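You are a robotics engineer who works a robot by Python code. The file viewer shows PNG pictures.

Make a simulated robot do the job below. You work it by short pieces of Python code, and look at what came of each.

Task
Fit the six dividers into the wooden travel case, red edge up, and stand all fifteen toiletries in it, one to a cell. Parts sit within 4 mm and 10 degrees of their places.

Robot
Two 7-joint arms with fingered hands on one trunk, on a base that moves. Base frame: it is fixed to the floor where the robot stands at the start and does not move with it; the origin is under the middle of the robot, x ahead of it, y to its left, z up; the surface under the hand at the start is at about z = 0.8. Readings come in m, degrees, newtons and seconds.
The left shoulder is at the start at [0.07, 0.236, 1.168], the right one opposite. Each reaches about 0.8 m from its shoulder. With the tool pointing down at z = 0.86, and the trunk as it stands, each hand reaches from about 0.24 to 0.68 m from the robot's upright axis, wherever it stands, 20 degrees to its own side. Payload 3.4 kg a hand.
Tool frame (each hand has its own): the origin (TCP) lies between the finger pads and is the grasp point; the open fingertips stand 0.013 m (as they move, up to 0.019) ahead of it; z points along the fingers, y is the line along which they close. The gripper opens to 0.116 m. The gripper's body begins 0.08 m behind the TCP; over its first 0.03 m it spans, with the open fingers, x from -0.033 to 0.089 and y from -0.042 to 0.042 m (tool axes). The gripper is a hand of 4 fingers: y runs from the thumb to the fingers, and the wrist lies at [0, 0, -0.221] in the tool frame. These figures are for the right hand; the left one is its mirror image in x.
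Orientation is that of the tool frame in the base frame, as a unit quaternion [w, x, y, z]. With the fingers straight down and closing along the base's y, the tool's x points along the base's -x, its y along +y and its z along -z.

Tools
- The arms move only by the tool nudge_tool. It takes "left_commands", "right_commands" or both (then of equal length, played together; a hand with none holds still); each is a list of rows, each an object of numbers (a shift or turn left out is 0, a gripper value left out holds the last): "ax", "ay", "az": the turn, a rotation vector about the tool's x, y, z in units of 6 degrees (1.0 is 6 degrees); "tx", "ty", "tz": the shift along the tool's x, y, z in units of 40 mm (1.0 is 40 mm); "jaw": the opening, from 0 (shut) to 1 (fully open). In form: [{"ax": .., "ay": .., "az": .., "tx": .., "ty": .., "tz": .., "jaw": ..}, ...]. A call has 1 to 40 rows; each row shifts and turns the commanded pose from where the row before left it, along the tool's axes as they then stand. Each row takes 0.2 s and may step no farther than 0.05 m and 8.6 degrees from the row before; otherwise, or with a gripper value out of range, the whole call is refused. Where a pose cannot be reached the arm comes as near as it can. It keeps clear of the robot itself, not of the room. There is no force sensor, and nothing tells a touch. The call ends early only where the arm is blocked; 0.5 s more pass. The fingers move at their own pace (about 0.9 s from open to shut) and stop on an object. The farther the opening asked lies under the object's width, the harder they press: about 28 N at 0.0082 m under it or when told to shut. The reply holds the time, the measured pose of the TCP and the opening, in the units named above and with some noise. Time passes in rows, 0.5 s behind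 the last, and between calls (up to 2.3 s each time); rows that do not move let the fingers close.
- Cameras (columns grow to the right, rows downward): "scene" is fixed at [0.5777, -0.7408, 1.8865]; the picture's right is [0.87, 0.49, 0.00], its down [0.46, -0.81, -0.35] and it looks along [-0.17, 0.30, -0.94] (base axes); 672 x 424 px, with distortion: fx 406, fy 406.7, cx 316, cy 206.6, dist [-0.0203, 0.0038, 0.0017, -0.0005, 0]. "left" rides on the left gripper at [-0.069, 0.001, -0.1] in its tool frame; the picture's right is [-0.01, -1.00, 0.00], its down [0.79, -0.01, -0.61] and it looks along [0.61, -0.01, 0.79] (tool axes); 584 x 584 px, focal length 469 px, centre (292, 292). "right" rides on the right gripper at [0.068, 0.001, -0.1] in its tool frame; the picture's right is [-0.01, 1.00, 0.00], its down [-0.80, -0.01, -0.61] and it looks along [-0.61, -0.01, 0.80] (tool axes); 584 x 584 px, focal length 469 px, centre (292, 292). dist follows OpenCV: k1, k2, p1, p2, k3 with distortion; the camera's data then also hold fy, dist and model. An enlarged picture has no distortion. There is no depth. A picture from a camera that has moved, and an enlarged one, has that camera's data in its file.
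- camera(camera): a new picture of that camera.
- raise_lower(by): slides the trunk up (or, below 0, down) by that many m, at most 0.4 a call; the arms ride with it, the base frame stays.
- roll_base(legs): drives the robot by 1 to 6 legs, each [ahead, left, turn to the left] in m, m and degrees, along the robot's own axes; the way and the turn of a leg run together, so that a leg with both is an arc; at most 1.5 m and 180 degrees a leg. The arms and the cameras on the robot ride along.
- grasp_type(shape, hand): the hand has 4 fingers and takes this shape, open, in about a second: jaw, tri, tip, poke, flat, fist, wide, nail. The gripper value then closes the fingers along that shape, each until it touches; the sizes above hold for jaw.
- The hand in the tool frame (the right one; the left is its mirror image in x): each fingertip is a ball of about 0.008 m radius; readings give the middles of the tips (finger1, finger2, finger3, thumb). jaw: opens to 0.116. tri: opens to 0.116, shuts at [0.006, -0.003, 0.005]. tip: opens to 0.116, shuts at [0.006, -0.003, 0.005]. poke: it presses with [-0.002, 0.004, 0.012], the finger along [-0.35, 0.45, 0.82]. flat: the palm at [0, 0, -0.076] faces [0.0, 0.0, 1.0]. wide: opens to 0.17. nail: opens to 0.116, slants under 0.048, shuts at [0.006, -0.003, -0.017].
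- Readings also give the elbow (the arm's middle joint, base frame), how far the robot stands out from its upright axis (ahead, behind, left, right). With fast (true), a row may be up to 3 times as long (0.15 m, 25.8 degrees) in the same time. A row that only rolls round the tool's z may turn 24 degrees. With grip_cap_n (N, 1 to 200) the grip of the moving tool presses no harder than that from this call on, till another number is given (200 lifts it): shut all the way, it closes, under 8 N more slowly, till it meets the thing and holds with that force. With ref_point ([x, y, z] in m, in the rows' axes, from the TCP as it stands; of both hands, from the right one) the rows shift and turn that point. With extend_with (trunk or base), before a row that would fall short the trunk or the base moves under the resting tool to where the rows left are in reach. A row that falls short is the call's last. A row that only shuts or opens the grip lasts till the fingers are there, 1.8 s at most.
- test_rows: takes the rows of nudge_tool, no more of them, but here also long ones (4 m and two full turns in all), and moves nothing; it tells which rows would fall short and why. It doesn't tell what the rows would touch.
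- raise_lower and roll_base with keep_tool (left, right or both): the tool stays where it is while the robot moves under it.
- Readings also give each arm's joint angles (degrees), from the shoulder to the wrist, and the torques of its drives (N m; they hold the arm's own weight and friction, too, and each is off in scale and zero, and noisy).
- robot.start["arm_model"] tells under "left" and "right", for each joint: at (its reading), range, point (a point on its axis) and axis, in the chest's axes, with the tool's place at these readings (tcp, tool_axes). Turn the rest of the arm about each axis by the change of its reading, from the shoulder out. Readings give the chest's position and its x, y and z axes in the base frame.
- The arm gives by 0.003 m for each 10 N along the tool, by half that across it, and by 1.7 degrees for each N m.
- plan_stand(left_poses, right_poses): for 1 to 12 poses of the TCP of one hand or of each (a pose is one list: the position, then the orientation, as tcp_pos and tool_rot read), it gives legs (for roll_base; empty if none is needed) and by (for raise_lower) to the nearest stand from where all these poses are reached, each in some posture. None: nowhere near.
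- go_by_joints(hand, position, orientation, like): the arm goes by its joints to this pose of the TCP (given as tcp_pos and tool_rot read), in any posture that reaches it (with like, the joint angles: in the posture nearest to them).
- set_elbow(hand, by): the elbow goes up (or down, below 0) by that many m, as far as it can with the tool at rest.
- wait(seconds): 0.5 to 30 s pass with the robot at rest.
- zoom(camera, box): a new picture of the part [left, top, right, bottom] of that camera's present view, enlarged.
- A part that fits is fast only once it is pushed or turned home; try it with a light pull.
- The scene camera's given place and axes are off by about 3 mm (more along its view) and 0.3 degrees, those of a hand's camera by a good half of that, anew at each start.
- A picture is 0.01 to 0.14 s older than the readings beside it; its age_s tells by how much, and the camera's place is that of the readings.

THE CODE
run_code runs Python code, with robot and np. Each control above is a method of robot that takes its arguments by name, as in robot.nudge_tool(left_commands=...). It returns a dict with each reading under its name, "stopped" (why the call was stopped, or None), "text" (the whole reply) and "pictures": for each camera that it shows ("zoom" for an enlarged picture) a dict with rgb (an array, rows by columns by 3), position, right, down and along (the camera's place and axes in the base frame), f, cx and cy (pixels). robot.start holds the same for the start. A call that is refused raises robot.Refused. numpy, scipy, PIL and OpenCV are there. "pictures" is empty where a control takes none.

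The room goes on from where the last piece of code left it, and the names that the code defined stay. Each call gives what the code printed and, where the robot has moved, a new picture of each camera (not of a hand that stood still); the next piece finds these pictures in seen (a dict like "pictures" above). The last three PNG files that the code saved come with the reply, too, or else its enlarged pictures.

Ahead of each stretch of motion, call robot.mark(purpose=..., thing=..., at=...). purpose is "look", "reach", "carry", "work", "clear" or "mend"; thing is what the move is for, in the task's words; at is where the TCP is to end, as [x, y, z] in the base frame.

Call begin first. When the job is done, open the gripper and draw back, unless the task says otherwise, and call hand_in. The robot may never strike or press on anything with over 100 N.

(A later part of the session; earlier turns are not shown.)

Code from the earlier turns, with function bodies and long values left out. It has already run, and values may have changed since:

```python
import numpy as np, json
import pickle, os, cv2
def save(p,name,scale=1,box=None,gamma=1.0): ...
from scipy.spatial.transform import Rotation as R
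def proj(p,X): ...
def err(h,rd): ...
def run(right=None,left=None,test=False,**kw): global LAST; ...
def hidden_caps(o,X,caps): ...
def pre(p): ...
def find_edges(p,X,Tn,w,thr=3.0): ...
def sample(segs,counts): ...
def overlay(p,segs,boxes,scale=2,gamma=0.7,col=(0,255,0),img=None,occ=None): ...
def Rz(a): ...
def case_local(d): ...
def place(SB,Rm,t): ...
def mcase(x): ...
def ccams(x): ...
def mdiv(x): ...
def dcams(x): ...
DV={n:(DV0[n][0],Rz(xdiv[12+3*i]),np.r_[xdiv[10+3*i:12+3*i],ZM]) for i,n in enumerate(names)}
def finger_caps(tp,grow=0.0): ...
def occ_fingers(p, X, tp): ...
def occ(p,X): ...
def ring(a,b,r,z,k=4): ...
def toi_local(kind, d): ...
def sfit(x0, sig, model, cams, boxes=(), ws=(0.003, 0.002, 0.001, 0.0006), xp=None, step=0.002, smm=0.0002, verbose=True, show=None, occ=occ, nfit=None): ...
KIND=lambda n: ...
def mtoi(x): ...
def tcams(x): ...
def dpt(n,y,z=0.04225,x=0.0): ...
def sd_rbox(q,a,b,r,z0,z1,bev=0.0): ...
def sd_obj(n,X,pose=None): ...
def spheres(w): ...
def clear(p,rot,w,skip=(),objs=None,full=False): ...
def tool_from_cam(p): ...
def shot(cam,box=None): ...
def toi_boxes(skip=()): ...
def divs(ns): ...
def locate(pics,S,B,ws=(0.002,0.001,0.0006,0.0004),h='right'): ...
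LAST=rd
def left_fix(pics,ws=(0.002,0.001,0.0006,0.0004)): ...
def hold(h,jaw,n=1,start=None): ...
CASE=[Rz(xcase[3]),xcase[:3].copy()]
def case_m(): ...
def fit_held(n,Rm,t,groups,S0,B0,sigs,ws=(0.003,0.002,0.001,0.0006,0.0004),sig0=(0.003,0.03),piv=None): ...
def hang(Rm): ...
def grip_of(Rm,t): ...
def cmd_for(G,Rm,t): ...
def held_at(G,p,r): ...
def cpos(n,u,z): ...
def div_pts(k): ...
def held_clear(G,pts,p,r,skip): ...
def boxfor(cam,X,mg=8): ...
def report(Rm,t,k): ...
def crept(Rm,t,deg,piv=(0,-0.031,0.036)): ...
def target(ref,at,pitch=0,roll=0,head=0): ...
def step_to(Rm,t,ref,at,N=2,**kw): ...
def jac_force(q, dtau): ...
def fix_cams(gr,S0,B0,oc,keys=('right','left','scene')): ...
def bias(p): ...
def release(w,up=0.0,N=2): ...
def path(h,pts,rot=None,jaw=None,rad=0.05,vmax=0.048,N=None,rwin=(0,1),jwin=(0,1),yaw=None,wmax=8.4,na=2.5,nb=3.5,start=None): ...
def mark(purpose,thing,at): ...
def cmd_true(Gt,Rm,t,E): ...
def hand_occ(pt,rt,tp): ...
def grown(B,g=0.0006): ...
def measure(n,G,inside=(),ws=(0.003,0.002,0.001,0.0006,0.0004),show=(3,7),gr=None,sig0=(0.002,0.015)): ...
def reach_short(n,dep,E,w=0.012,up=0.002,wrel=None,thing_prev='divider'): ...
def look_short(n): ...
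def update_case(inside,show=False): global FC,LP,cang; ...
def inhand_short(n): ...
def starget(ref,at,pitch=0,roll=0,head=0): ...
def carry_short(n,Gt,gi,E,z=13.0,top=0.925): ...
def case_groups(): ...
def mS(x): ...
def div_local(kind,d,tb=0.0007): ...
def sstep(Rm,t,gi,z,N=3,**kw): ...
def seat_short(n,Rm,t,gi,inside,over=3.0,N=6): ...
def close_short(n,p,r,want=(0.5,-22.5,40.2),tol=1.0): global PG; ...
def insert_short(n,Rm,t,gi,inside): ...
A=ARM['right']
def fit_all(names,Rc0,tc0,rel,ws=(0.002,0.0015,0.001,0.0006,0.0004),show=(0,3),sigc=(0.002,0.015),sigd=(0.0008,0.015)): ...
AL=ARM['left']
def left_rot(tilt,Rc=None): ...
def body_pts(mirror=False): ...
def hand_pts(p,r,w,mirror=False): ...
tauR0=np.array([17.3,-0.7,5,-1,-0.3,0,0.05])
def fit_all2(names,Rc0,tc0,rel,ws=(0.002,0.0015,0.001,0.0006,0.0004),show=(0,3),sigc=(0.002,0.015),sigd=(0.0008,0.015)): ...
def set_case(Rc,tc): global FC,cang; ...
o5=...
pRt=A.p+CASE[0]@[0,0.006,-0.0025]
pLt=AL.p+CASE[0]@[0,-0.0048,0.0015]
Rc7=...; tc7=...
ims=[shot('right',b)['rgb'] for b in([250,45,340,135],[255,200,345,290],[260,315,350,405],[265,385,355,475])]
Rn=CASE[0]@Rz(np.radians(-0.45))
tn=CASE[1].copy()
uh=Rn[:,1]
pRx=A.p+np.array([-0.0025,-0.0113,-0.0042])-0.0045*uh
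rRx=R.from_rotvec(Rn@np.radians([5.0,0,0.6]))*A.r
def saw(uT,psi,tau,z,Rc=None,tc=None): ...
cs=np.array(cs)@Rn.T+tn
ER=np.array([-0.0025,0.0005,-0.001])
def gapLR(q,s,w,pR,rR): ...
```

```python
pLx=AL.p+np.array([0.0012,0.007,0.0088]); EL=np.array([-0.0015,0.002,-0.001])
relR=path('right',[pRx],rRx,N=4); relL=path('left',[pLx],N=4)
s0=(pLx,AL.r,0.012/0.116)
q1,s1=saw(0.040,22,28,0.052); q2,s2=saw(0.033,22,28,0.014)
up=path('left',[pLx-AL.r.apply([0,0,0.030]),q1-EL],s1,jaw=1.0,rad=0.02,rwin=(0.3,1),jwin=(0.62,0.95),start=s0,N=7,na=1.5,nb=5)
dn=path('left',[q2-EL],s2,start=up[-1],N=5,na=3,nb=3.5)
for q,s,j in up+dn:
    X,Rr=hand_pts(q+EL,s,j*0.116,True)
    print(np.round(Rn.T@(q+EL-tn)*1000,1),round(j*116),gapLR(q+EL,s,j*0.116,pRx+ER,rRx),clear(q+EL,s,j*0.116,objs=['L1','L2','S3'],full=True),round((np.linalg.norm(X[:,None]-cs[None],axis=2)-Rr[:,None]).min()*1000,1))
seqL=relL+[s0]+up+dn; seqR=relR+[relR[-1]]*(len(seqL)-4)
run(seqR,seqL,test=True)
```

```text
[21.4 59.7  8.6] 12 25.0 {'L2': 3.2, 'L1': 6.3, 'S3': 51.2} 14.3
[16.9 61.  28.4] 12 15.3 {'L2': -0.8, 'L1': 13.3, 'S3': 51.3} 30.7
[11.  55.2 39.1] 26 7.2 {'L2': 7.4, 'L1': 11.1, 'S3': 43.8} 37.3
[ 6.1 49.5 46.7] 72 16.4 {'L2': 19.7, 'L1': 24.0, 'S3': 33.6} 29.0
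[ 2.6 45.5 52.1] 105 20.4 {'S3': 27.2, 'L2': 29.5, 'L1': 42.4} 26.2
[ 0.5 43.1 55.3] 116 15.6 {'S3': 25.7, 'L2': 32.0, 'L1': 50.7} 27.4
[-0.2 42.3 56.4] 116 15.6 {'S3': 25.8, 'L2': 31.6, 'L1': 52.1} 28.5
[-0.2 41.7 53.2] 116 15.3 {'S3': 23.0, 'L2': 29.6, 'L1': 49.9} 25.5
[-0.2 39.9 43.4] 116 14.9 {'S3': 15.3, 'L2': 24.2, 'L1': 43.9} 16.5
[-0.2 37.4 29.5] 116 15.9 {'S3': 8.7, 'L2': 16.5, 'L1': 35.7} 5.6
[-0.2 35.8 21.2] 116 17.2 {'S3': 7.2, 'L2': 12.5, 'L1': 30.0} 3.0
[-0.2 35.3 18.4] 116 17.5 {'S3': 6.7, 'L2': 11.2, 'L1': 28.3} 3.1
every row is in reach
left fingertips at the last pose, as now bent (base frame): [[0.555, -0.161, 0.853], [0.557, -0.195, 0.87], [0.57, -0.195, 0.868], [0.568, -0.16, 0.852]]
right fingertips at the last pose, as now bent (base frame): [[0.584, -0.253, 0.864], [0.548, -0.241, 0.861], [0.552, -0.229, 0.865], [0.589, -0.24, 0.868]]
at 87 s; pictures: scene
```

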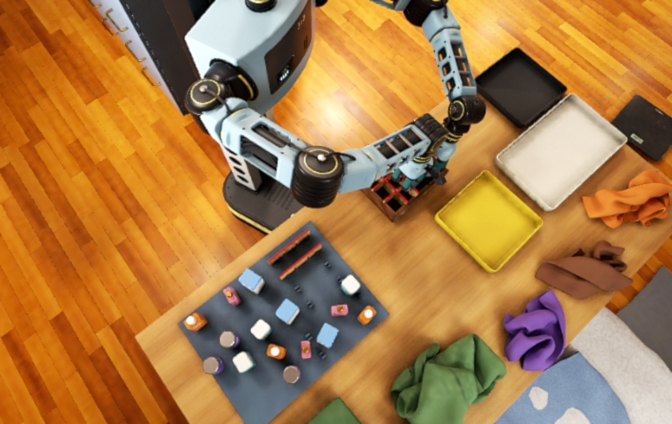

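```python
q1,s1=saw(0.056,22,28,0.054)
up=path('left',[pLx-AL.r.apply([0,0,0.042]),q1-EL],s1,jaw=1.0,rad=0.015,rwin=(0.45,1),jwin=(0.5,0.75),start=s0,N=7,na=1.2,nb=5.5)
dn=path('left',[q2-EL+Rn@[0,0.004,0.014],q2-EL],s2,rad=0.012,start=up[-1],N=6,na=4,nb=3.5)
w=0.012; ok=True
for q,s,j in up+dn:
    w=min(j*0.116,w+0.02); X,Rr=hand_pts(q+EL,s,w,True)
    g=gapLR(q+EL,s,w,pRx+ER,rRx); c=min(clear(q+EL,s,w,objs=['L1','L2','S3'])[0],clear(q+EL,s,j*0.116,objs=['L1','L2','S3'])[0])*1000; ok&=g>8 and c>2
    print(np.round(Rn.T@(q+EL-tn)*1000,1),round(w*1000),g,round(c,1),round((np.linalg.norm(X[:,None]-cs[None],axis=2)-Rr[:,None]).min()*1000,1))
if ok:
    mark('mend','travel case (hold it down)',q2)
    run(relR,relL); run(left=[s0]+up+dn)
    print(jac_force(LAST['right_joint angles'],np.array(LAST['right_joint torques'])-tauR0), err('right',LAST), LAST['right_fingertips'],LAST['left_fingertips'])
    save(shot('left')['rgb'],'a',1.5,gamma=0.7); save(shot('right')['rgb'],'b',1.5,gamma=0.8)
```

```text
[21.4 62.1 13.4] 12 24.7 3.2 16.8
[17.9 68.7 35.8] 32 20.5 7.1 26.2
[11.9 66.  44.7] 52 17.0 15.9 30.2
[ 6.6 62.7 50.7] 72 20.4 23.1 32.1
[ 2.8 60.3 55. ] 92 28.5 27.5 32.0
[ 0.5 58.8 57.6] 112 26.4 32.2 30.3
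[-0.2 58.3 58.4] 116 24.9 33.0 30.5
[-0.2 56.9 56.5] 116 23.9 31.7 28.6
[-0.2 52.6 50.6] 116 21.8 28.3 23.1
[-0.2 45.5 40.9] 116 19.1 19.0 14.2
[-0.2 38.9 28.9] 116 17.3 10.2 5.2
[-0.2 36.1 21.1] 116 17.5 7.5 3.0
[-0.2 35.3 18.4] 116 17.5 6.7 3.1
right rows 4 t 88.6 cmd [ 0.5721 -0.2372  0.8702] err mm [-2.8  3.4 -0. ] deg [-0.21  0.09  0.41] open 0.0037 q [96.4, 20.3, -110.5, 89.8, -87.5, 69.6, -1.2] tau [14.91, 0.88, 2.51, -1.35, -0.46, 0.45, 0.07]
left rows 4 t 88.6 cmd [ 0.5918 -0.1661  0.8414] err mm [-1.   1.2 -0.8] deg [-0.02  0.09  0.06] open 0.0027 q [75.1, 24.1, -89.5, 72.7, -78.9, 68.4, 26.0] tau [13.47, 0.69, 5.62, 0.5, 0.07, 0.65, 0.27]
left rows 14 t 93.4 cmd [ 0.5649 -0.1766  0.8636] err mm [-2.2  0.6  0.6] deg [-0.15 -0.12  0.07] open 0.1152 q [76.4, 29.3, -90.5, 84.3, -78.7, 63.7, 51.8] tau [12.97, -1.06, 6.38, 0.27, 0.09, -0.09, 0.31]
[0.5112 1.7567 4.7307] (array([-2.9086,  2.854 , -0.0316]), array([-0.2103,  0.0899,  0.296 ])) [[0.0188, 0.0089, 0.0043], [-0.0194, 0.0098, 0.0039], [-0.0191, -0.0042, 0.002], [0.0194, -0.0054, 0.0025]] [[-0.0189, 0.0666, 0.0048], [0.0192, 0.0661, 0.0047], [0.0184, -0.066, 0.0051], [-0.018, -0.0664, 0.0046]]
at 93 s; pictures: scene, right, left, a.png, b.png
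```

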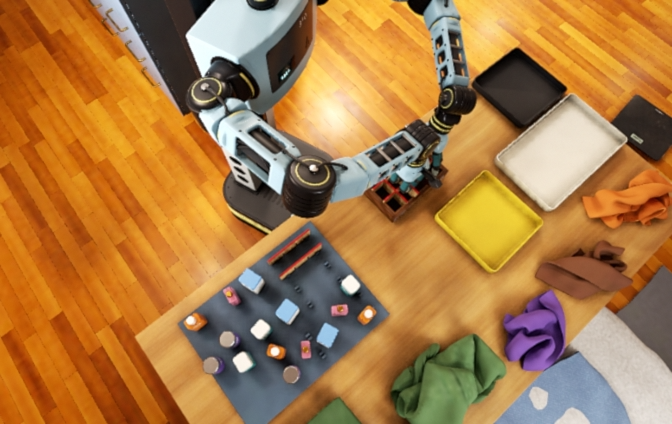

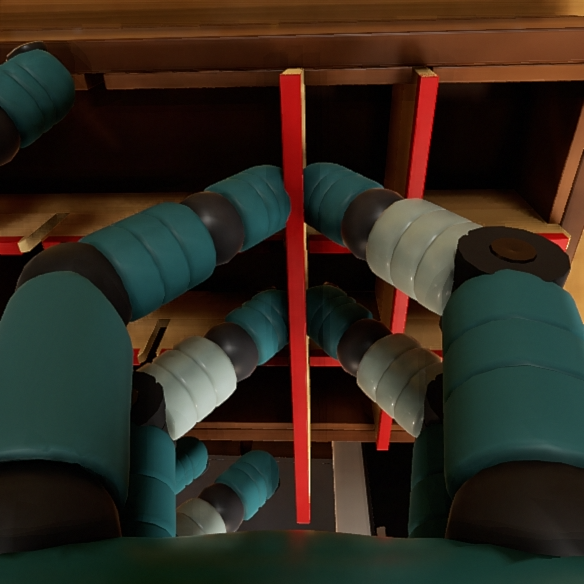

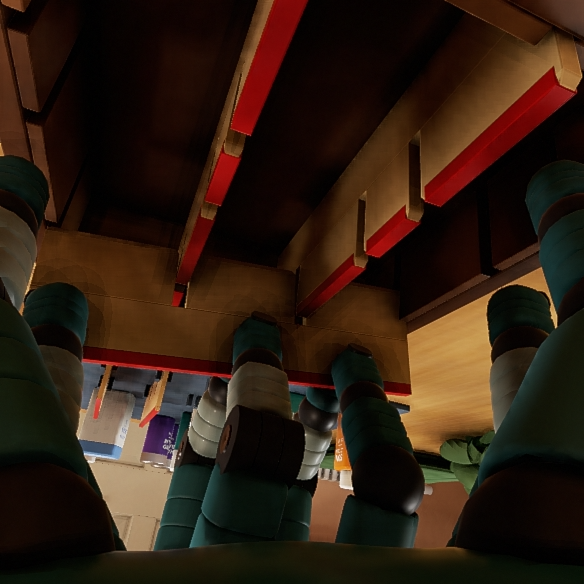

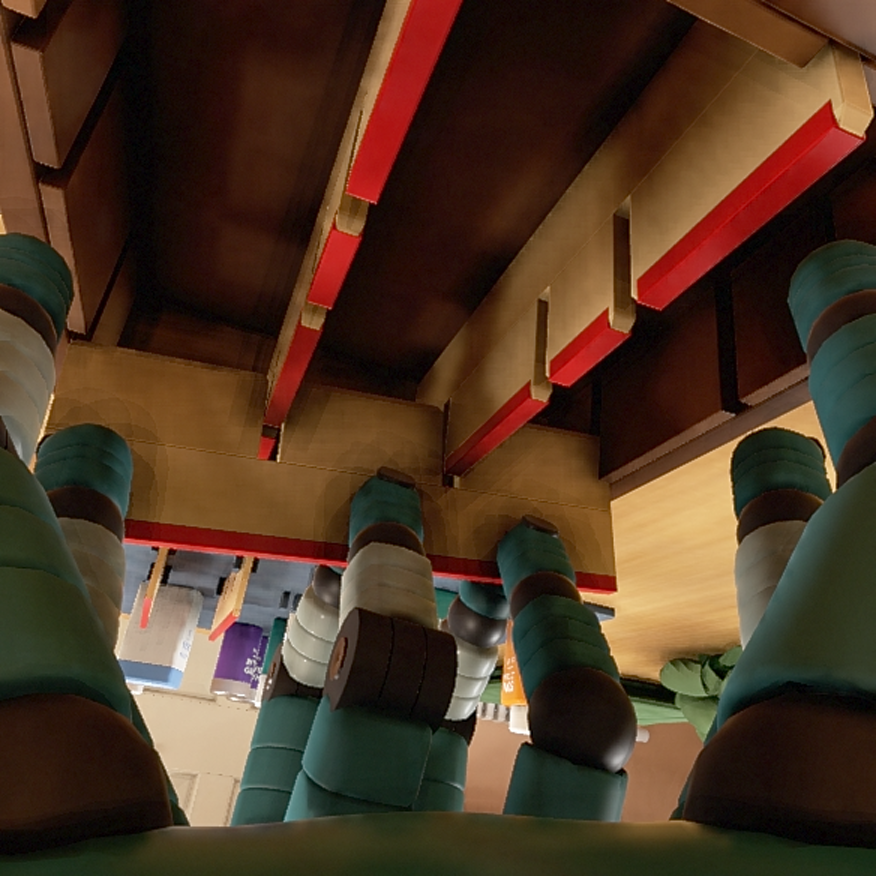

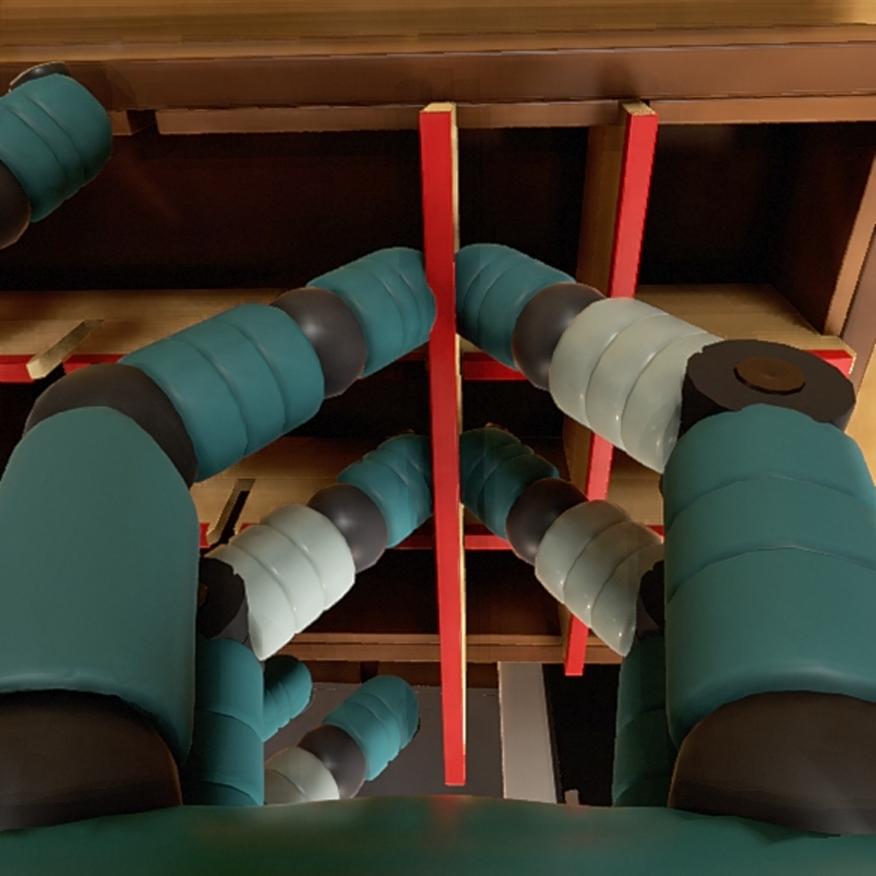

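```python
Rc8,tc8,o8,C8=fit_all2([],Rn,tn,{},ws=(0.003,0.002,0.0015,0.001,0.0006),show=(),sigc=(0.001,0.006))
Rc8,tc8,o8,C8=fit_all2(['L1','L2','S4','S3'],Rc8,tc8,o5,ws=(0.0015,0.001,0.0006,0.0004),show=(),sigc=(0.0005,0.003),sigd=(0.0005,0.01))
pl=np.array(LAST['left_tcp_pos']); tipsW=AL.r.apply(np.array(LAST['left_fingertips']))+pl
print('tips by readings',np.round((tipsW-tc8)@Rc8*1000,1))
p0=shot('left'); A0=np.c_[p0['right'],p0['down'],p0['along']]; A1=np.c_[C8[3]['right'],C8[3]['down'],C8[3]['along']]
tips2=(tipsW-p0['position'])@A0@A1.T+C8[3]['position']; print('tips by camera',np.round((tips2-tc8)@Rc8*1000,1))
for i,nm in((0,'a'),(3,'b')):
    im=C8[i]['rgb'].copy(); im=cv2.resize(im,None,fx=2,fy=2)
    for X in tipsW:
        c=proj(C8[i],X[None])[0]; z=(X-C8[i]['position'])@C8[i]['along']; cv2.circle(im,tuple(int(v) for v in (c+0.5)*2),int(2*0.008/z*C8[i]['f']),(255,255,0),1)
    save(im,nm,1,gamma=0.7)
```

```text
fit [(145, 0.09), (31, 0.04), (43, 0.16), (185, 0.16), (63, 0.2), (65, 0.19), (144, 0.11)]
case shift (n,u,z) [-0.62 -0.28  0.06] rot [ 0.03  0.11 -0.47] cams [ 1.   0.4  0.  -0.9  2.   1.7 -0.2 -1.2  1.5  0.1  0.9  1.2]
 true-cmd [-2.6   2.82  2.06] [-0.31  0.3   0.23]
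fit [(229, 0.1), (51, 0.08), (84, 0.1), (515, 0.08), (157, 0.07), (184, 0.17), (282, 0.12)]
case shift (n,u,z) [-0.57 -0.3   0.08] rot [-0.    0.1  -0.43] cams [ 0.8  0.5 -0.1 -0.4  2.9  1.5  0.1 -1.   1.5  1.  -0.2  0.5]
  L1 bottom ends [-22.7 100.3 -31.8] [-22.9 -99.9 -31.9] pitch,lean,head [ 0.02 -1.32 -0.06]
  L2 bottom ends [ 22.  100.2 -31.7] [  22.  -100.   -31.5] pitch,lean,head [-0.05 -1.61 -0.  ]
  S4 bottom ends [-69.4 -53.2 -32.1] [ 68.8 -53.2 -32.2] pitch,lean,head [ 0.04 -0.01 90.02]
  S3 bottom ends [-69.1 -22.1   2. ] [ 68.3 -20.9 -13.1] pitch,lean,head [ 6.27  0.26 90.49]
 true-cmd [-2.53  2.88  2.13] [-0.35  0.29  0.26]
tips by readings [[-68.5  24.5  15.7]
 [-54.3  -6.4  32.9]
 [ 68.4  39.3  15.3]
 [ 55.6  69.3  -0.8]]
tips by camera [[-68.3  23.6  14.1]
 [-54.1  -7.2  31.3]
 [ 68.6  38.4  13.7]
 [ 55.8  68.4  -2.4]]
at 93 s; pictures: a.png, b.png
```

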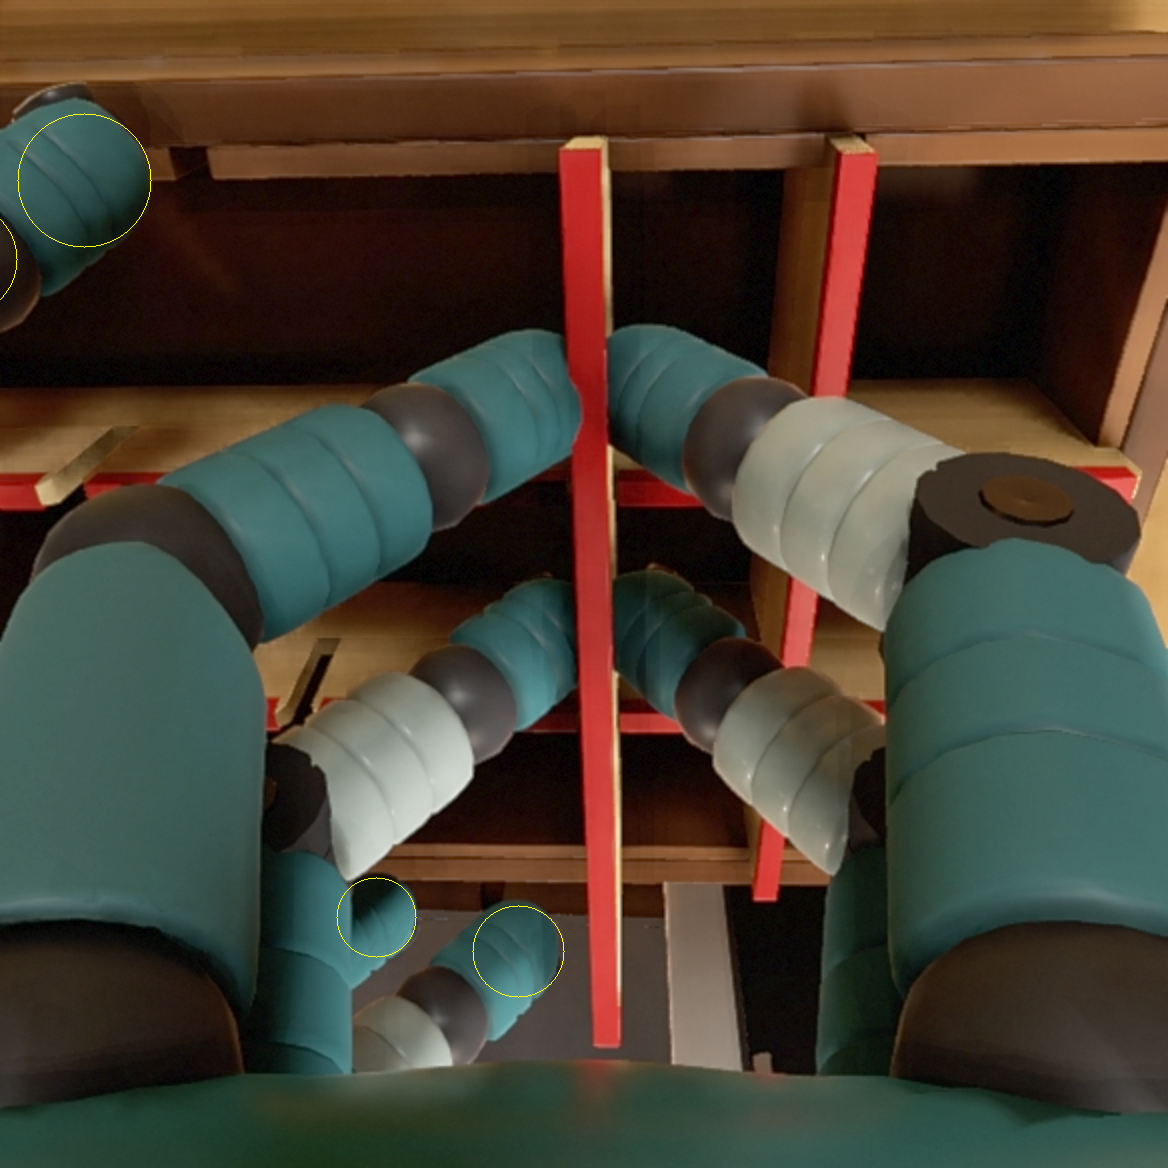

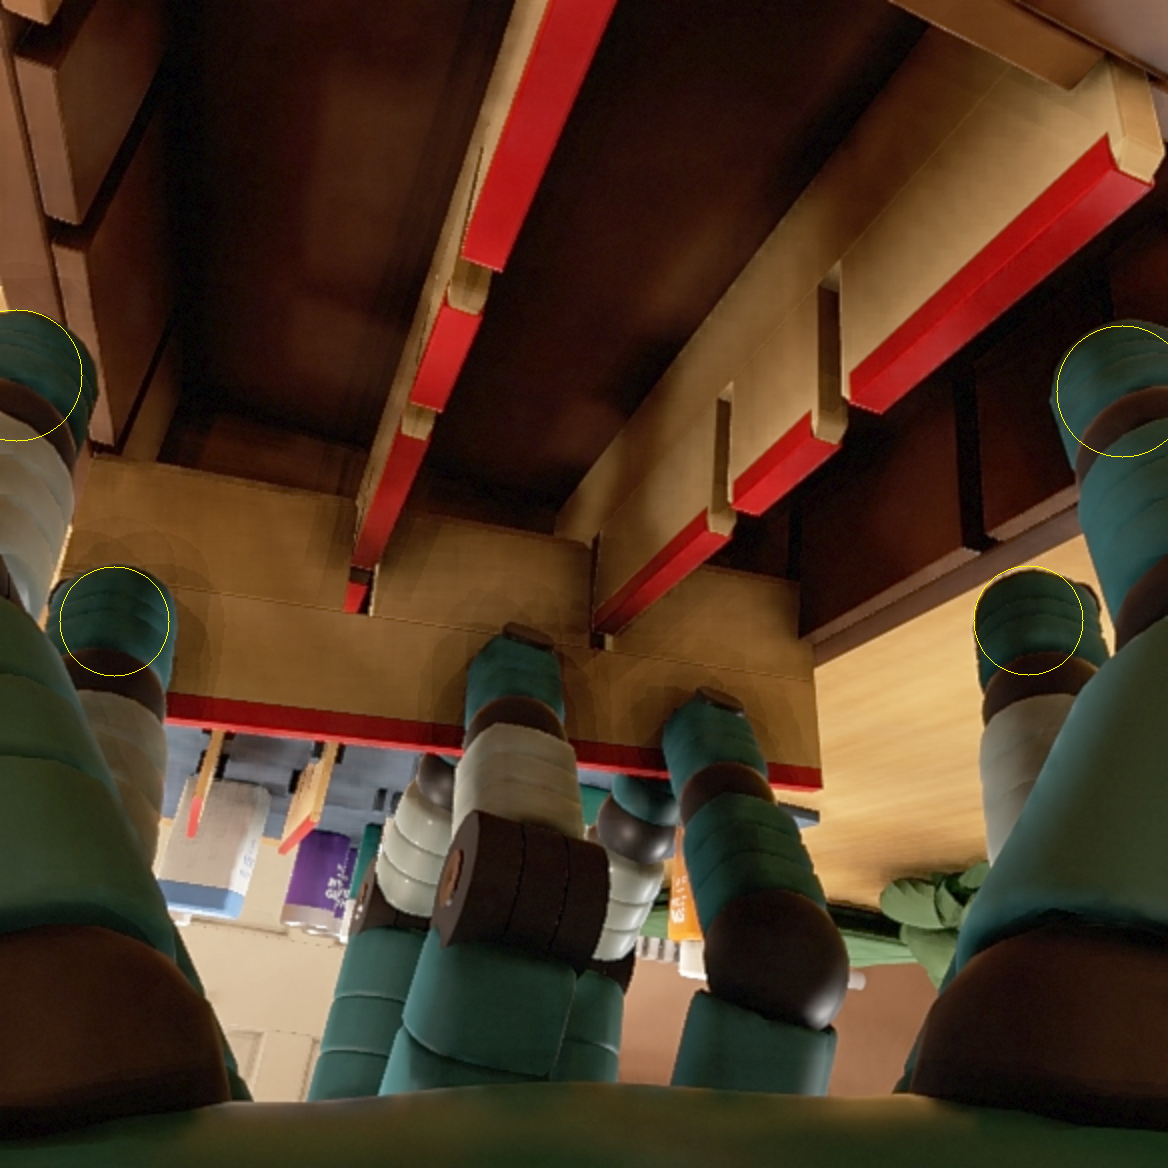

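```python
set_case(Rc8,tc8)
pl=path('left',[AL.p+CASE[0]@[0,0.0005,-0.0235]],N=5,na=1.5,nb=3); pl+=[pl[-1]]*4
pRt=A.p+CASE[0]@[0.0005,0.0008,0.0140]
pr=[(A.p,A.r,0.0)]*2+path('right',[pRt],N=7,na=1.5,nb=4)
mark('mend','short divider',pRt); run(pr,pl)
print(jac_force(LAST['right_joint angles'],np.array(LAST['right_joint torques'])-tauR0), LAST['right_fingertips'],LAST['left_fingertips'])
save(shot('left')['rgb'],'a',1.5,gamma=0.7); save(shot('right')['rgb'],'b',1.5,gamma=0.8)
```

```text
case [ 0.5514 -0.2082  0.8442] -19.176439622417277
right rows 9 t 95.8 cmd [ 0.5728 -0.2366  0.8842] err mm [ -4.1   0.2 -10.9] deg [-0.33  0.11  0.4 ] open 0.0025 q [96.1, 20.5, -110.7, 89.7, -87.8, 69.4, -1.3] tau [31.6, 0.17, 10.21, -1.52, -0.01, 0.57, 0.06]
left rows 9 t 95.8 cmd [ 0.5651 -0.1761  0.8401] err mm [-1.3 -1.4 13.4] deg [-0.72 -1.09 -0.08] open 0.1157 q [75.1, 29.4, -90.7, 84.0, -79.7, 61.8, 50.5] tau [-0.84, 2.3, -6.21, -3.34, -2.59, 1.53, 0.6]
[  3.4643   3.8676 -27.0807] [[0.019, 0.0083, 0.0048], [-0.0192, 0.0096, 0.0042], [-0.0193, -0.005, 0.0033], [0.0198, -0.0062, 0.0028]] [[-0.0194, 0.0681, 0.0048], [0.0192, 0.0661, 0.0047], [0.0188, -0.066, 0.0039], [-0.0187, -0.0656, 0.005]]
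at 96 s; pictures: scene, left, a.png, b.png
```

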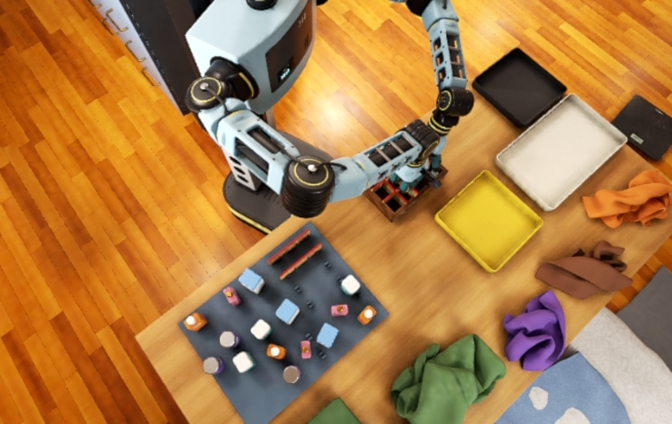

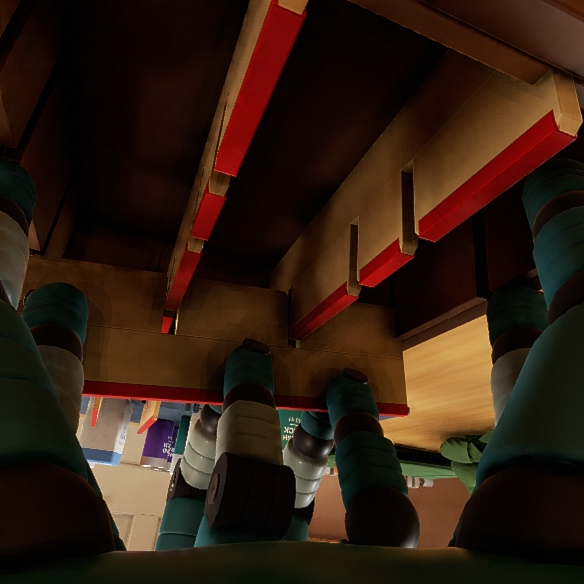

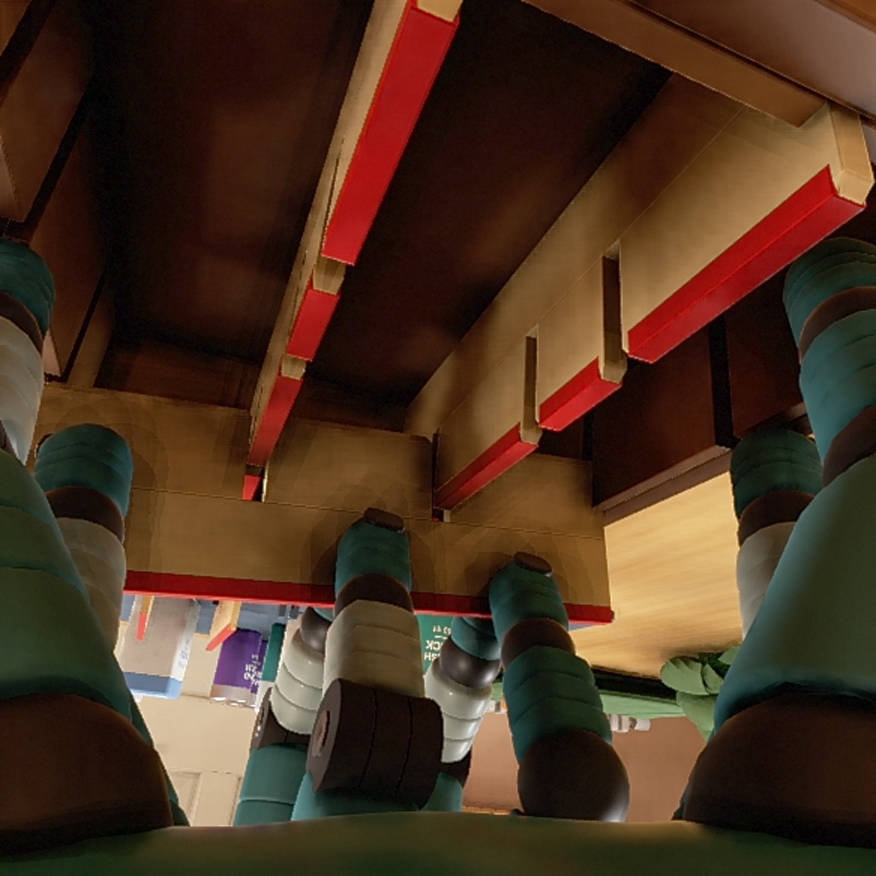

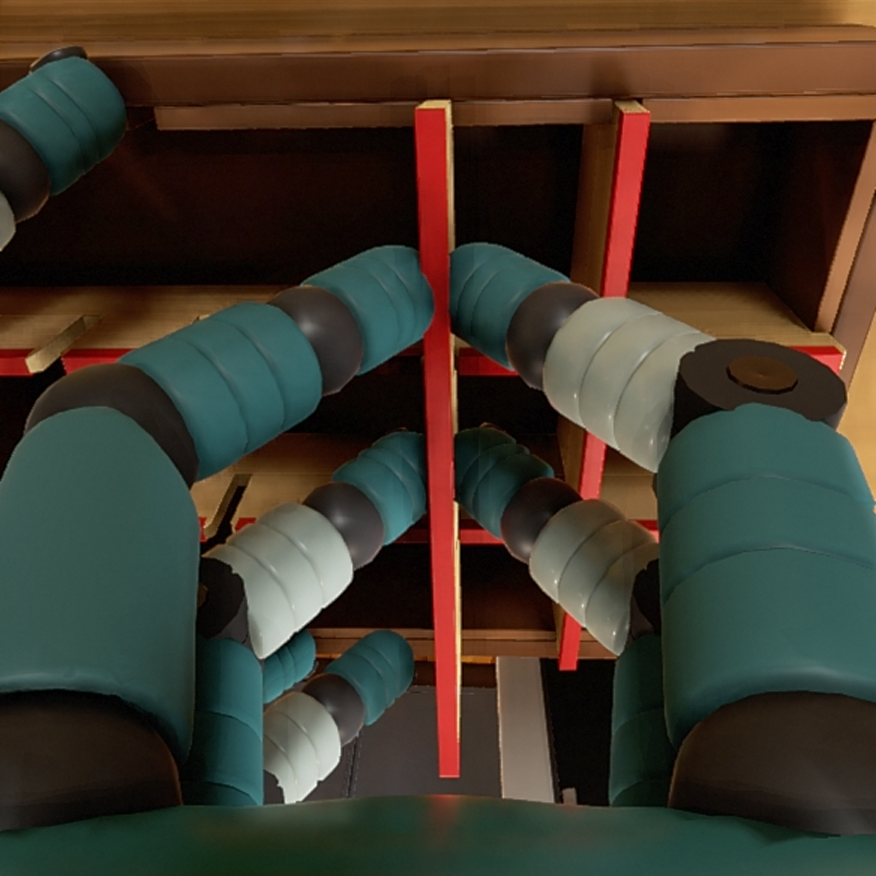

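```python
Rc9,tc9,o9,C9=fit_all2([],CASE[0],CASE[1],{},ws=(0.003,0.002,0.0015,0.001,0.0006),show=(),sigc=(0.001,0.006))
Rc9,tc9,o9,C9=fit_all2(['L1','L2','S4','S3'],Rc9,tc9,o8,ws=(0.0015,0.001,0.0006,0.0004),show=(3,),sigc=(0.0005,0.003),sigd=(0.0005,0.01))
save(shot('left',[145,260,220,345])['rgb'],'b',1.5,gamma=0.5); save(shot('left',[260,275,335,360])['rgb'],'c',1.5,gamma=0.5)
```

```text
fit [(132, 0.12), (26, 0.04), (34, 0.18), (196, 0.35), (84, 0.27), (66, 0.21), (145, 0.15)]
case shift (n,u,z) [-0.23 -0.53 -0.21] rot [ 0.47  0.23 -0.36] cams [-0.6 -0.3 -0.2 -3.6 -1.  -1.8 -1.2 -0.7 -0.7 -8.1 -1.3  2.8]
 true-cmd [ -4.35   0.63 -10.85] [-0.12  0.36  0.18]
fit [(206, 0.08), (51, 0.03), (82, 0.08), (450, 0.1), (191, 0.1), (178, 0.14), (278, 0.14)]
case shift (n,u,z) [-0.11 -0.77 -0.36] rot [ 0.1   0.09 -0.29] cams [-0.4  0.1 -0.5 -0.8 -0.7 -1.2 -1.  -1.2  1.2  2.3 -0.8 -1.6]
  L1 bottom ends [-22.9 100.2 -31.9] [ -22.8 -100.   -31.6] pitch,lean,head [-0.08 -1.34  0.03]
  L2 bottom ends [ 21.4 100.9 -34.8] [ 22.1 -99.2 -33.6] pitch,lean,head [-0.34 -0.9   0.19]
  S4 bottom ends [-69.4 -53.2 -32. ] [ 68.8 -53.2 -32. ] pitch,lean,head [-0.02 -0.11 89.99]
  S3 bottom ends [-69.1 -22.3   2.1] [ 68.3 -20.9 -12.9] pitch,lean,head [ 6.22 -0.26 90.58]
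 true-cmd [ -4.29   0.44 -10.58] [-0.21  0.23  0.16]
at 96 s; pictures: a.png, b.png, c.png
```

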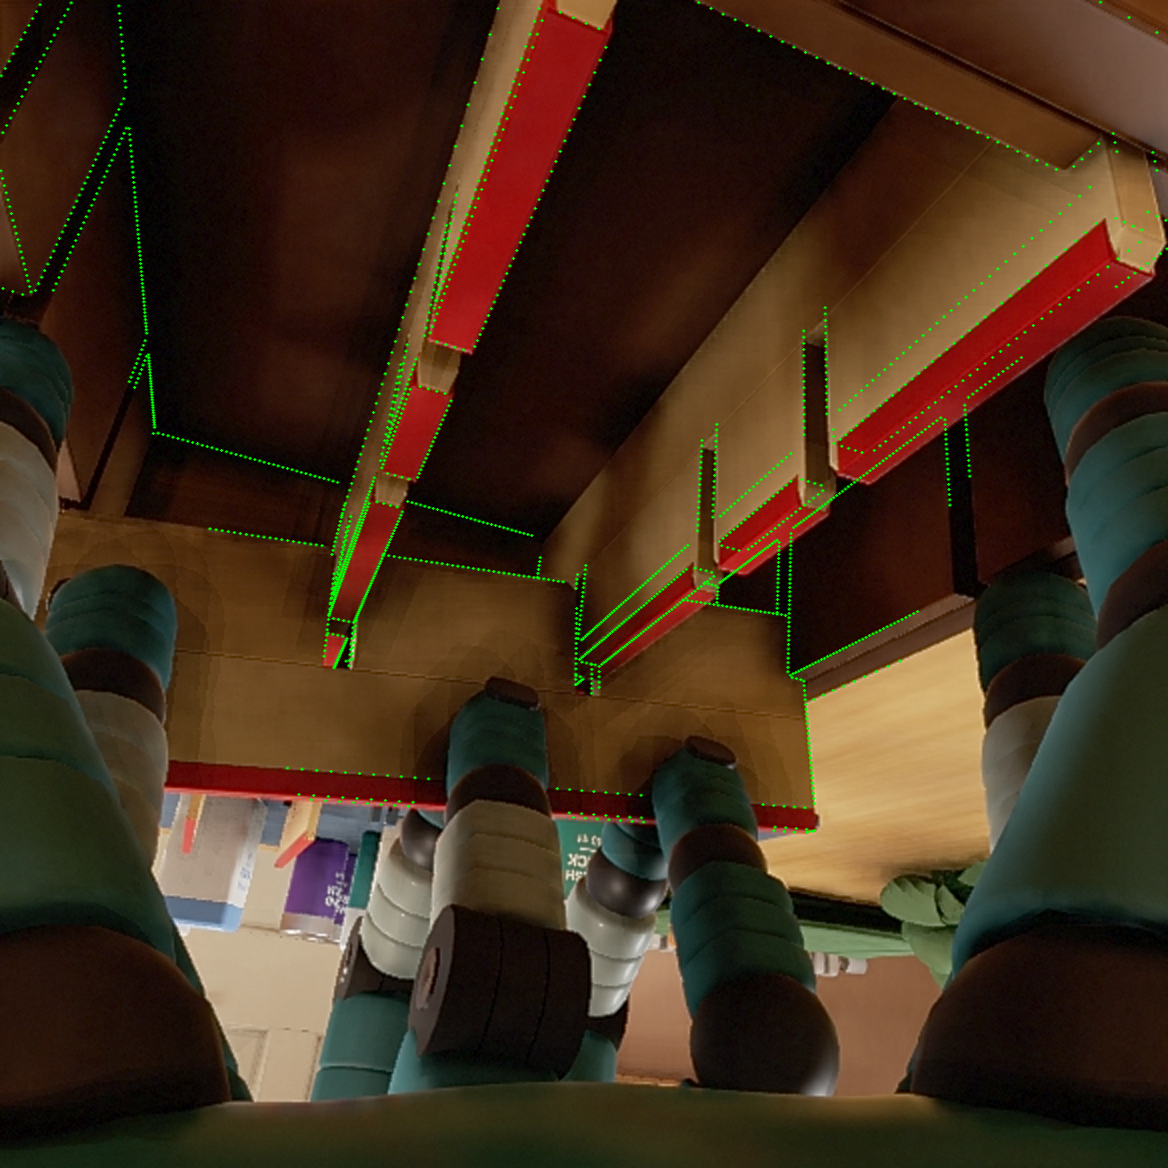

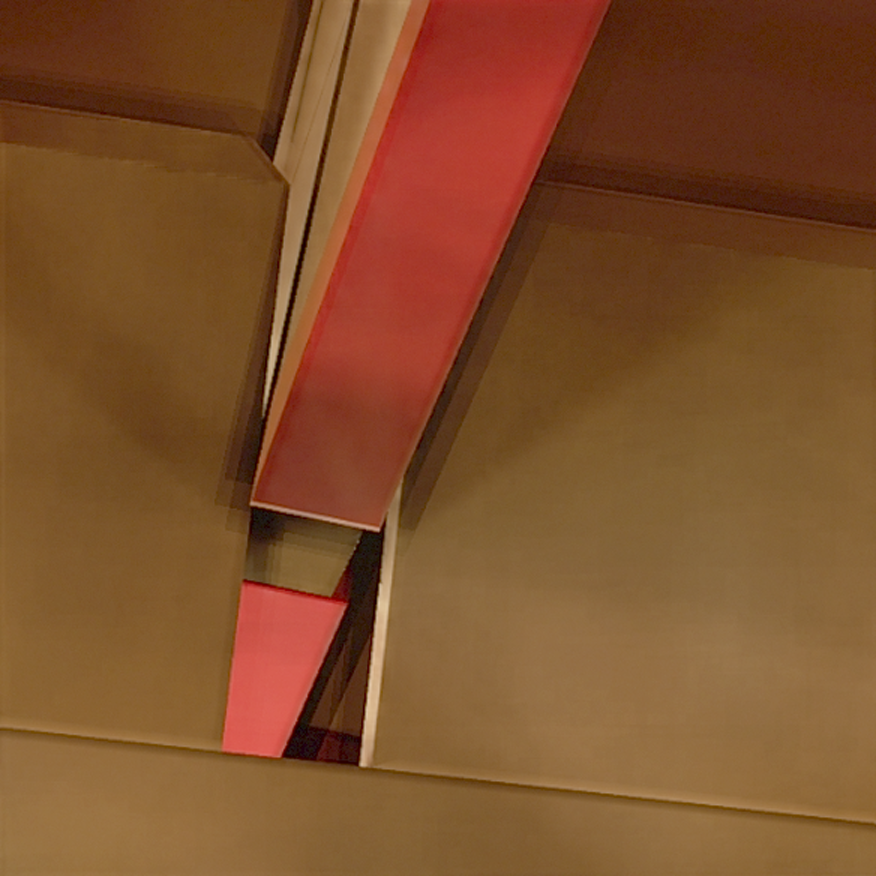

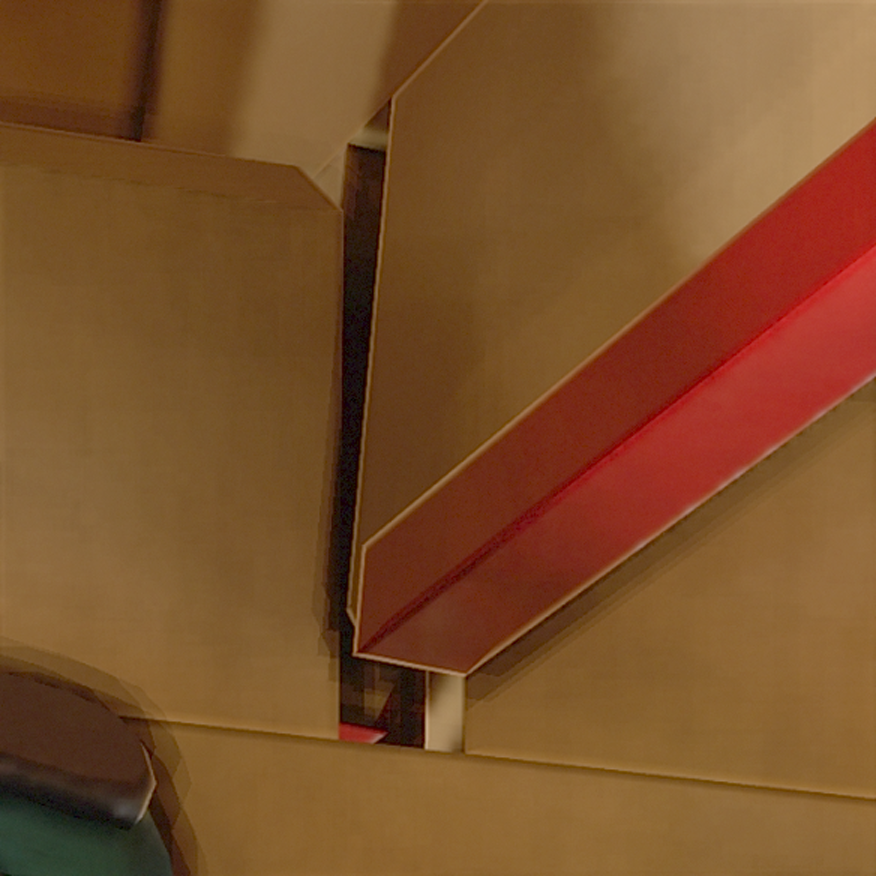

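```python
from scipy.optimize import linprog
def capacity(N,mu,load,Lfixed=(False,False),K=12):
    # N: normal forces (1t,1b,2t,2b); load: list of (point, force) on S3; returns the factor on the load at which it slips
    N1t,N1b,N2t,N2b=N; Nw=N1b-N1t+N2b-N2t
    con=[]  # (bodyA, bodyB, point, limit); bodies: 0=S3, 1=L1, 2=L2, -1=case
    for b,n0,zt,zb,Nt,Nb in((1,-22,8.9,-2.8,N1t,N1b),(2,22.5,7.7,-7.7,N2t,N2b)):
        con+=[(0,b,(n0-2,-23,zt),mu*Nt),(0,b,(n0+2,-23,zb),mu*Nb)]
        Rt=(Nt*(zt+31)-Nb*(zb+31))/31; Rb=Nt-Nb-Rt
        for u_,s in((98,0.39),(-98,0.61)): con+=[(b,-1,(n0,u_,0),mu*abs(Rt)*s),(b,-1,(n0,u_,-31),mu*abs(Rb)*s)]
    con.append((0,-1,(69.8,-21,0),mu*Nw))
    def wr(b,p,f):
        w=np.zeros(10); p=np.array(p,float); f=np.array(f,float); m=np.cross(p,f)
        if b==0: w[:4]=[f[1],f[2],m[0],m[1]]; return w,m[2]
        if b>0: w[4+3*(b-1):7+3*(b-1)]=[f[1],f[2],m[0]]
        return w,0
    def W(b,p,f):
        w,mz=wr(b,p,f); return np.r_[w,mz]
    cols=[];Aub=[];grp=[]
    for a_,b_,p,lim in con:
        i0=len(cols)
        for k in range(K):
            f=np.array([0,np.cos(2*np.pi*k/K),np.sin(2*np.pi*k/K)]); cols.append(W(a_,p,f)-W(b_,p,f))
        grp.append((i0,lim))
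    for k in range(4): cols.append(W(0,(-65.5,-23,0),(0,mu*[1,-1,0,0][k],1)))
    cols+=[W(0,(67,-23,-12),(0,1,0)),W(0,(67,-23,0),(0,1,0))]
    for b in(1,2):
        for u_ in(98,-98): cols.append(W(b,(0,u_,-33),(0,0,1)))
        if Lfixed[b-1]:
            for s in(1,-1): cols+=[W(b,(0,0,0),(0,s,0)),W(b,(0,50,0),(0,0,s)),W(b,(0,-50,0),(0,0,s))]
    cols.append(sum(W(0,p,f) for p,f in load))
    pre=np.zeros(11); pre[3]=-(N1t*8.9+N1b*2.8+N2t*7.7+N2b*7.7)
    Aeq=np.array(cols).T; Aub=np.zeros((len(grp),len(cols)))
    for i,(i0,l) in enumerate(grp): Aub[i,i0:i0+K]=1
    c=np.zeros(len(cols)); c[-1]=-1
    r=linprog(c,Aub,[l for _,l in grp],Aeq,-pre,bounds=(0,None),method='highs')
    return r.x[-1] if r.status==0 else (np.inf if r.status==3 else 0)
rng=np.random.default_rng(0); res=[]
tests={'entry':([((26,-21,22),(0,0,-1))],(0,0)),'pull26':([((33,-21,22),(0,0,1))],(0,0)),'lat26':([((22,-21,22),(0,1,0))],(0,1)),
 'pull50':([((50,-21,22),(0,0,1))],(0,0)),'near z20':([((-45,-21,20),(0,1,0))],(0,0)),'near z36':([((-45,-21,36),(0,1,0))],(0,0)),'near-22 z30':([((-22,-21,30),(0,1,0))],(0,0)),'end z18':([((-62,-21,18),(0,1,0))],(0,0))}
for it in range(150):
    mu=rng.choice([0.3,0.5,0.8,1.0]); t1,t2=rng.random(2)**2; w1,w2=rng.random(2)**2*[1,2]; N=np.array([t1,t1+w1,t2,t2+w2])*30
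    c={k:capacity(N,mu,l,f) for k,(l,f) in tests.items()}; res.append((mu,N,[c[k]/c['entry']*50 for k in tests]))
Z=np.array([r[2] for r in res]); print(list(tests)); print(np.round(np.percentile(Z,[0,10,50,90,100],axis=0),1))
for i in np.argsort(-np.minimum(Z[:,1]/27,Z[:,2]/27))[:8]: print(res[i][0],np.round(res[i][1]),np.round(Z[i],1))
```

```text
['entry', 'pull26', 'lat26', 'pull50', 'near z20', 'near z36', 'near-22 z30', 'end z18']
[[50.   5.2  8.5  4.4  6.   5.8  7.2  5.3]
 [50.  17.   9.2 14.5  9.   7.2  8.1  7.9]
 [50.  28.5 10.6 25.4 12.5  8.2  9.2 11.1]
 [50.  36.7 14.1 33.9 18.4 10.9 12.2 17.1]
 [50.  40.6 27.8 37.3 38.1 22.  24.6 44.6]]
1.0 [21. 21.  2.  4.] [50.  27.7 27.8 23.6 38.1 22.  24.6 44.6]
0.8 [26. 26.  0.  7.] [50.  32.7 23.  27.9 31.8 18.4 20.4 37.4]
1.0 [19. 20. 11. 12.] [50.  21.4 20.6 18.2 28.2 16.3 18.1 29.6]
1.0 [10. 12.  7.  7.] [50.  21.8 19.  18.5 25.6 14.9 16.7 23.8]
0.5 [21. 25.  0.  0.] [50.  17.7 23.7 15.1 31.  18.8 20.9 27.5]
0.5 [ 9. 14.  0.  0.] [50.  22.9 17.6 19.6 17.1 13.9 15.5 15. ]
0.8 [20. 42.  0.  0.] [50.  36.1 16.8 30.8 22.6 13.3 14.8 20.2]
1.0 [19. 42.  2.  2.] [50.  37.  16.3 31.5 22.4 12.9 14.4 22.1]
at 96 s; pictures: none, as the robot has not moved
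```

```python
set_case(Rc9,tc9); DV['S3']=('S',CASE[0]@o8['S3'][0],CASE[1]+CASE[0]@o8['S3'][1])
Rc_=CASE[0]; Rd,td=DV['S3'][1:]
r_up=R.from_matrix(Rc_@np.array([[1,0,0],[0,-1,0],[0,0,-1.]]))
rP=R.from_rotvec(Rc_@np.radians([0,6.2,0]))*R.from_rotvec(Rc_@np.radians([40,0,0]))*r_up
print(np.round(Rc_.T@rP.as_matrix(),3))
lead=np.array([0,-0.008,0.005]); ER=np.array([-0.003,0.001,-0.001])
tipP=td+Rd@[-(0.002+0.008+0.003),0.002,0.0422-0.005]; pP=tipP-rP.apply(lead)
print('leading tips',np.round((rP.apply(np.array([[.019,-.008,.005],[-.019,-.008,.005]]))+pP-CASE[1])@Rc_*1000,1))
rel_=path('right',[A.p+[0,0,-0.0115]],N=3); s0=(rel_[-1][0],A.r,0.010/0.116)
top=s0[0]+Rc_@[0,0,0.031]
pr=path('right',[top,pP-ER+Rc_@[0.006,-0.012,0.016],pP-ER],rP,jaw=0.0,rad=[0.008,0.012],rwin=(0.3,0.9),jwin=(0.45,0.6),start=s0,N=10,na=2,nb=4)
pl_,rl_=np.array(LAST['left_tcp_pos']),AL.r
for q,s,j in pr: print(np.round(Rc_.T@(q+ER-CASE[1])*1000,1),round(j*116),gapLR(pl_,rl_,0.116,q+ER,s),clear(q+ER,s,j*0.116,objs=['L1','L2','S3','S4'],full=True))
run(rel_+[s0]+pr+[(pr[-1][0]+Rc_@[0,0.03,0],rP,0.0)],test=True)
```

```text
case [ 0.551  -0.2089  0.8442] -19.466114892484875
[[ 0.994 -0.069 -0.083]
 [-0.    -0.766  0.643]
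 [-0.108 -0.639 -0.762]]
leading tips [[ 20.7 -34.6  29.6]
 [-17.1 -34.6  33.7]]
[ 26.6 -18.9  36.6] 10 13.2 {'S3': -0.3, 'L2': 15.3, 'S4': 19.8, 'L1': 26.4}
[ 25.9 -20.4  55.7] 10 17.0 {'S3': 7.3, 'L2': 32.8, 'S4': 34.7, 'L1': 39.2}
[ 22.2 -27.5  55.7] 10 25.3 {'S3': 9.2, 'S4': 31.6, 'L2': 33.4, 'L1': 36.4}
[ 18.6 -34.6  53.4] 5 32.0 {'S3': 6.6, 'S4': 28.2, 'L2': 29.7, 'L1': 32.5}
[ 14.9 -41.8  51. ] 0 36.7 {'S3': 7.1, 'S4': 24.7, 'L2': 25.9, 'L1': 29.2}
[ 11.1 -48.7  48.3] 0 39.9 {'S3': 10.8, 'S4': 20.8, 'L2': 21.3, 'L1': 25.2}
[  7.2 -51.8  43.4] 0 39.2 {'S3': 11.7, 'S4': 15.0, 'L2': 15.1, 'L1': 19.2}
[  4.9 -50.3  39. ] 0 36.4 {'S3': 9.3, 'S4': 10.1, 'L2': 10.1, 'L1': 14.5}
[  2.9 -46.6  33.8] 0 31.9 {'L2': 4.7, 'S4': 4.7, 'S3': 5.3, 'L1': 9.0}
[  1.6 -44.   30.3] 0 28.8 {'L2': 1.2, 'S4': 2.1, 'S3': 2.7, 'L1': 5.3}
every row is in reach
right fingertips at the last pose, as now bent (base frame): [[0.564, -0.233, 0.863], [0.528, -0.221, 0.866], [0.532, -0.212, 0.876], [0.568, -0.223, 0.873]]
at 96 s; pictures: scene
```

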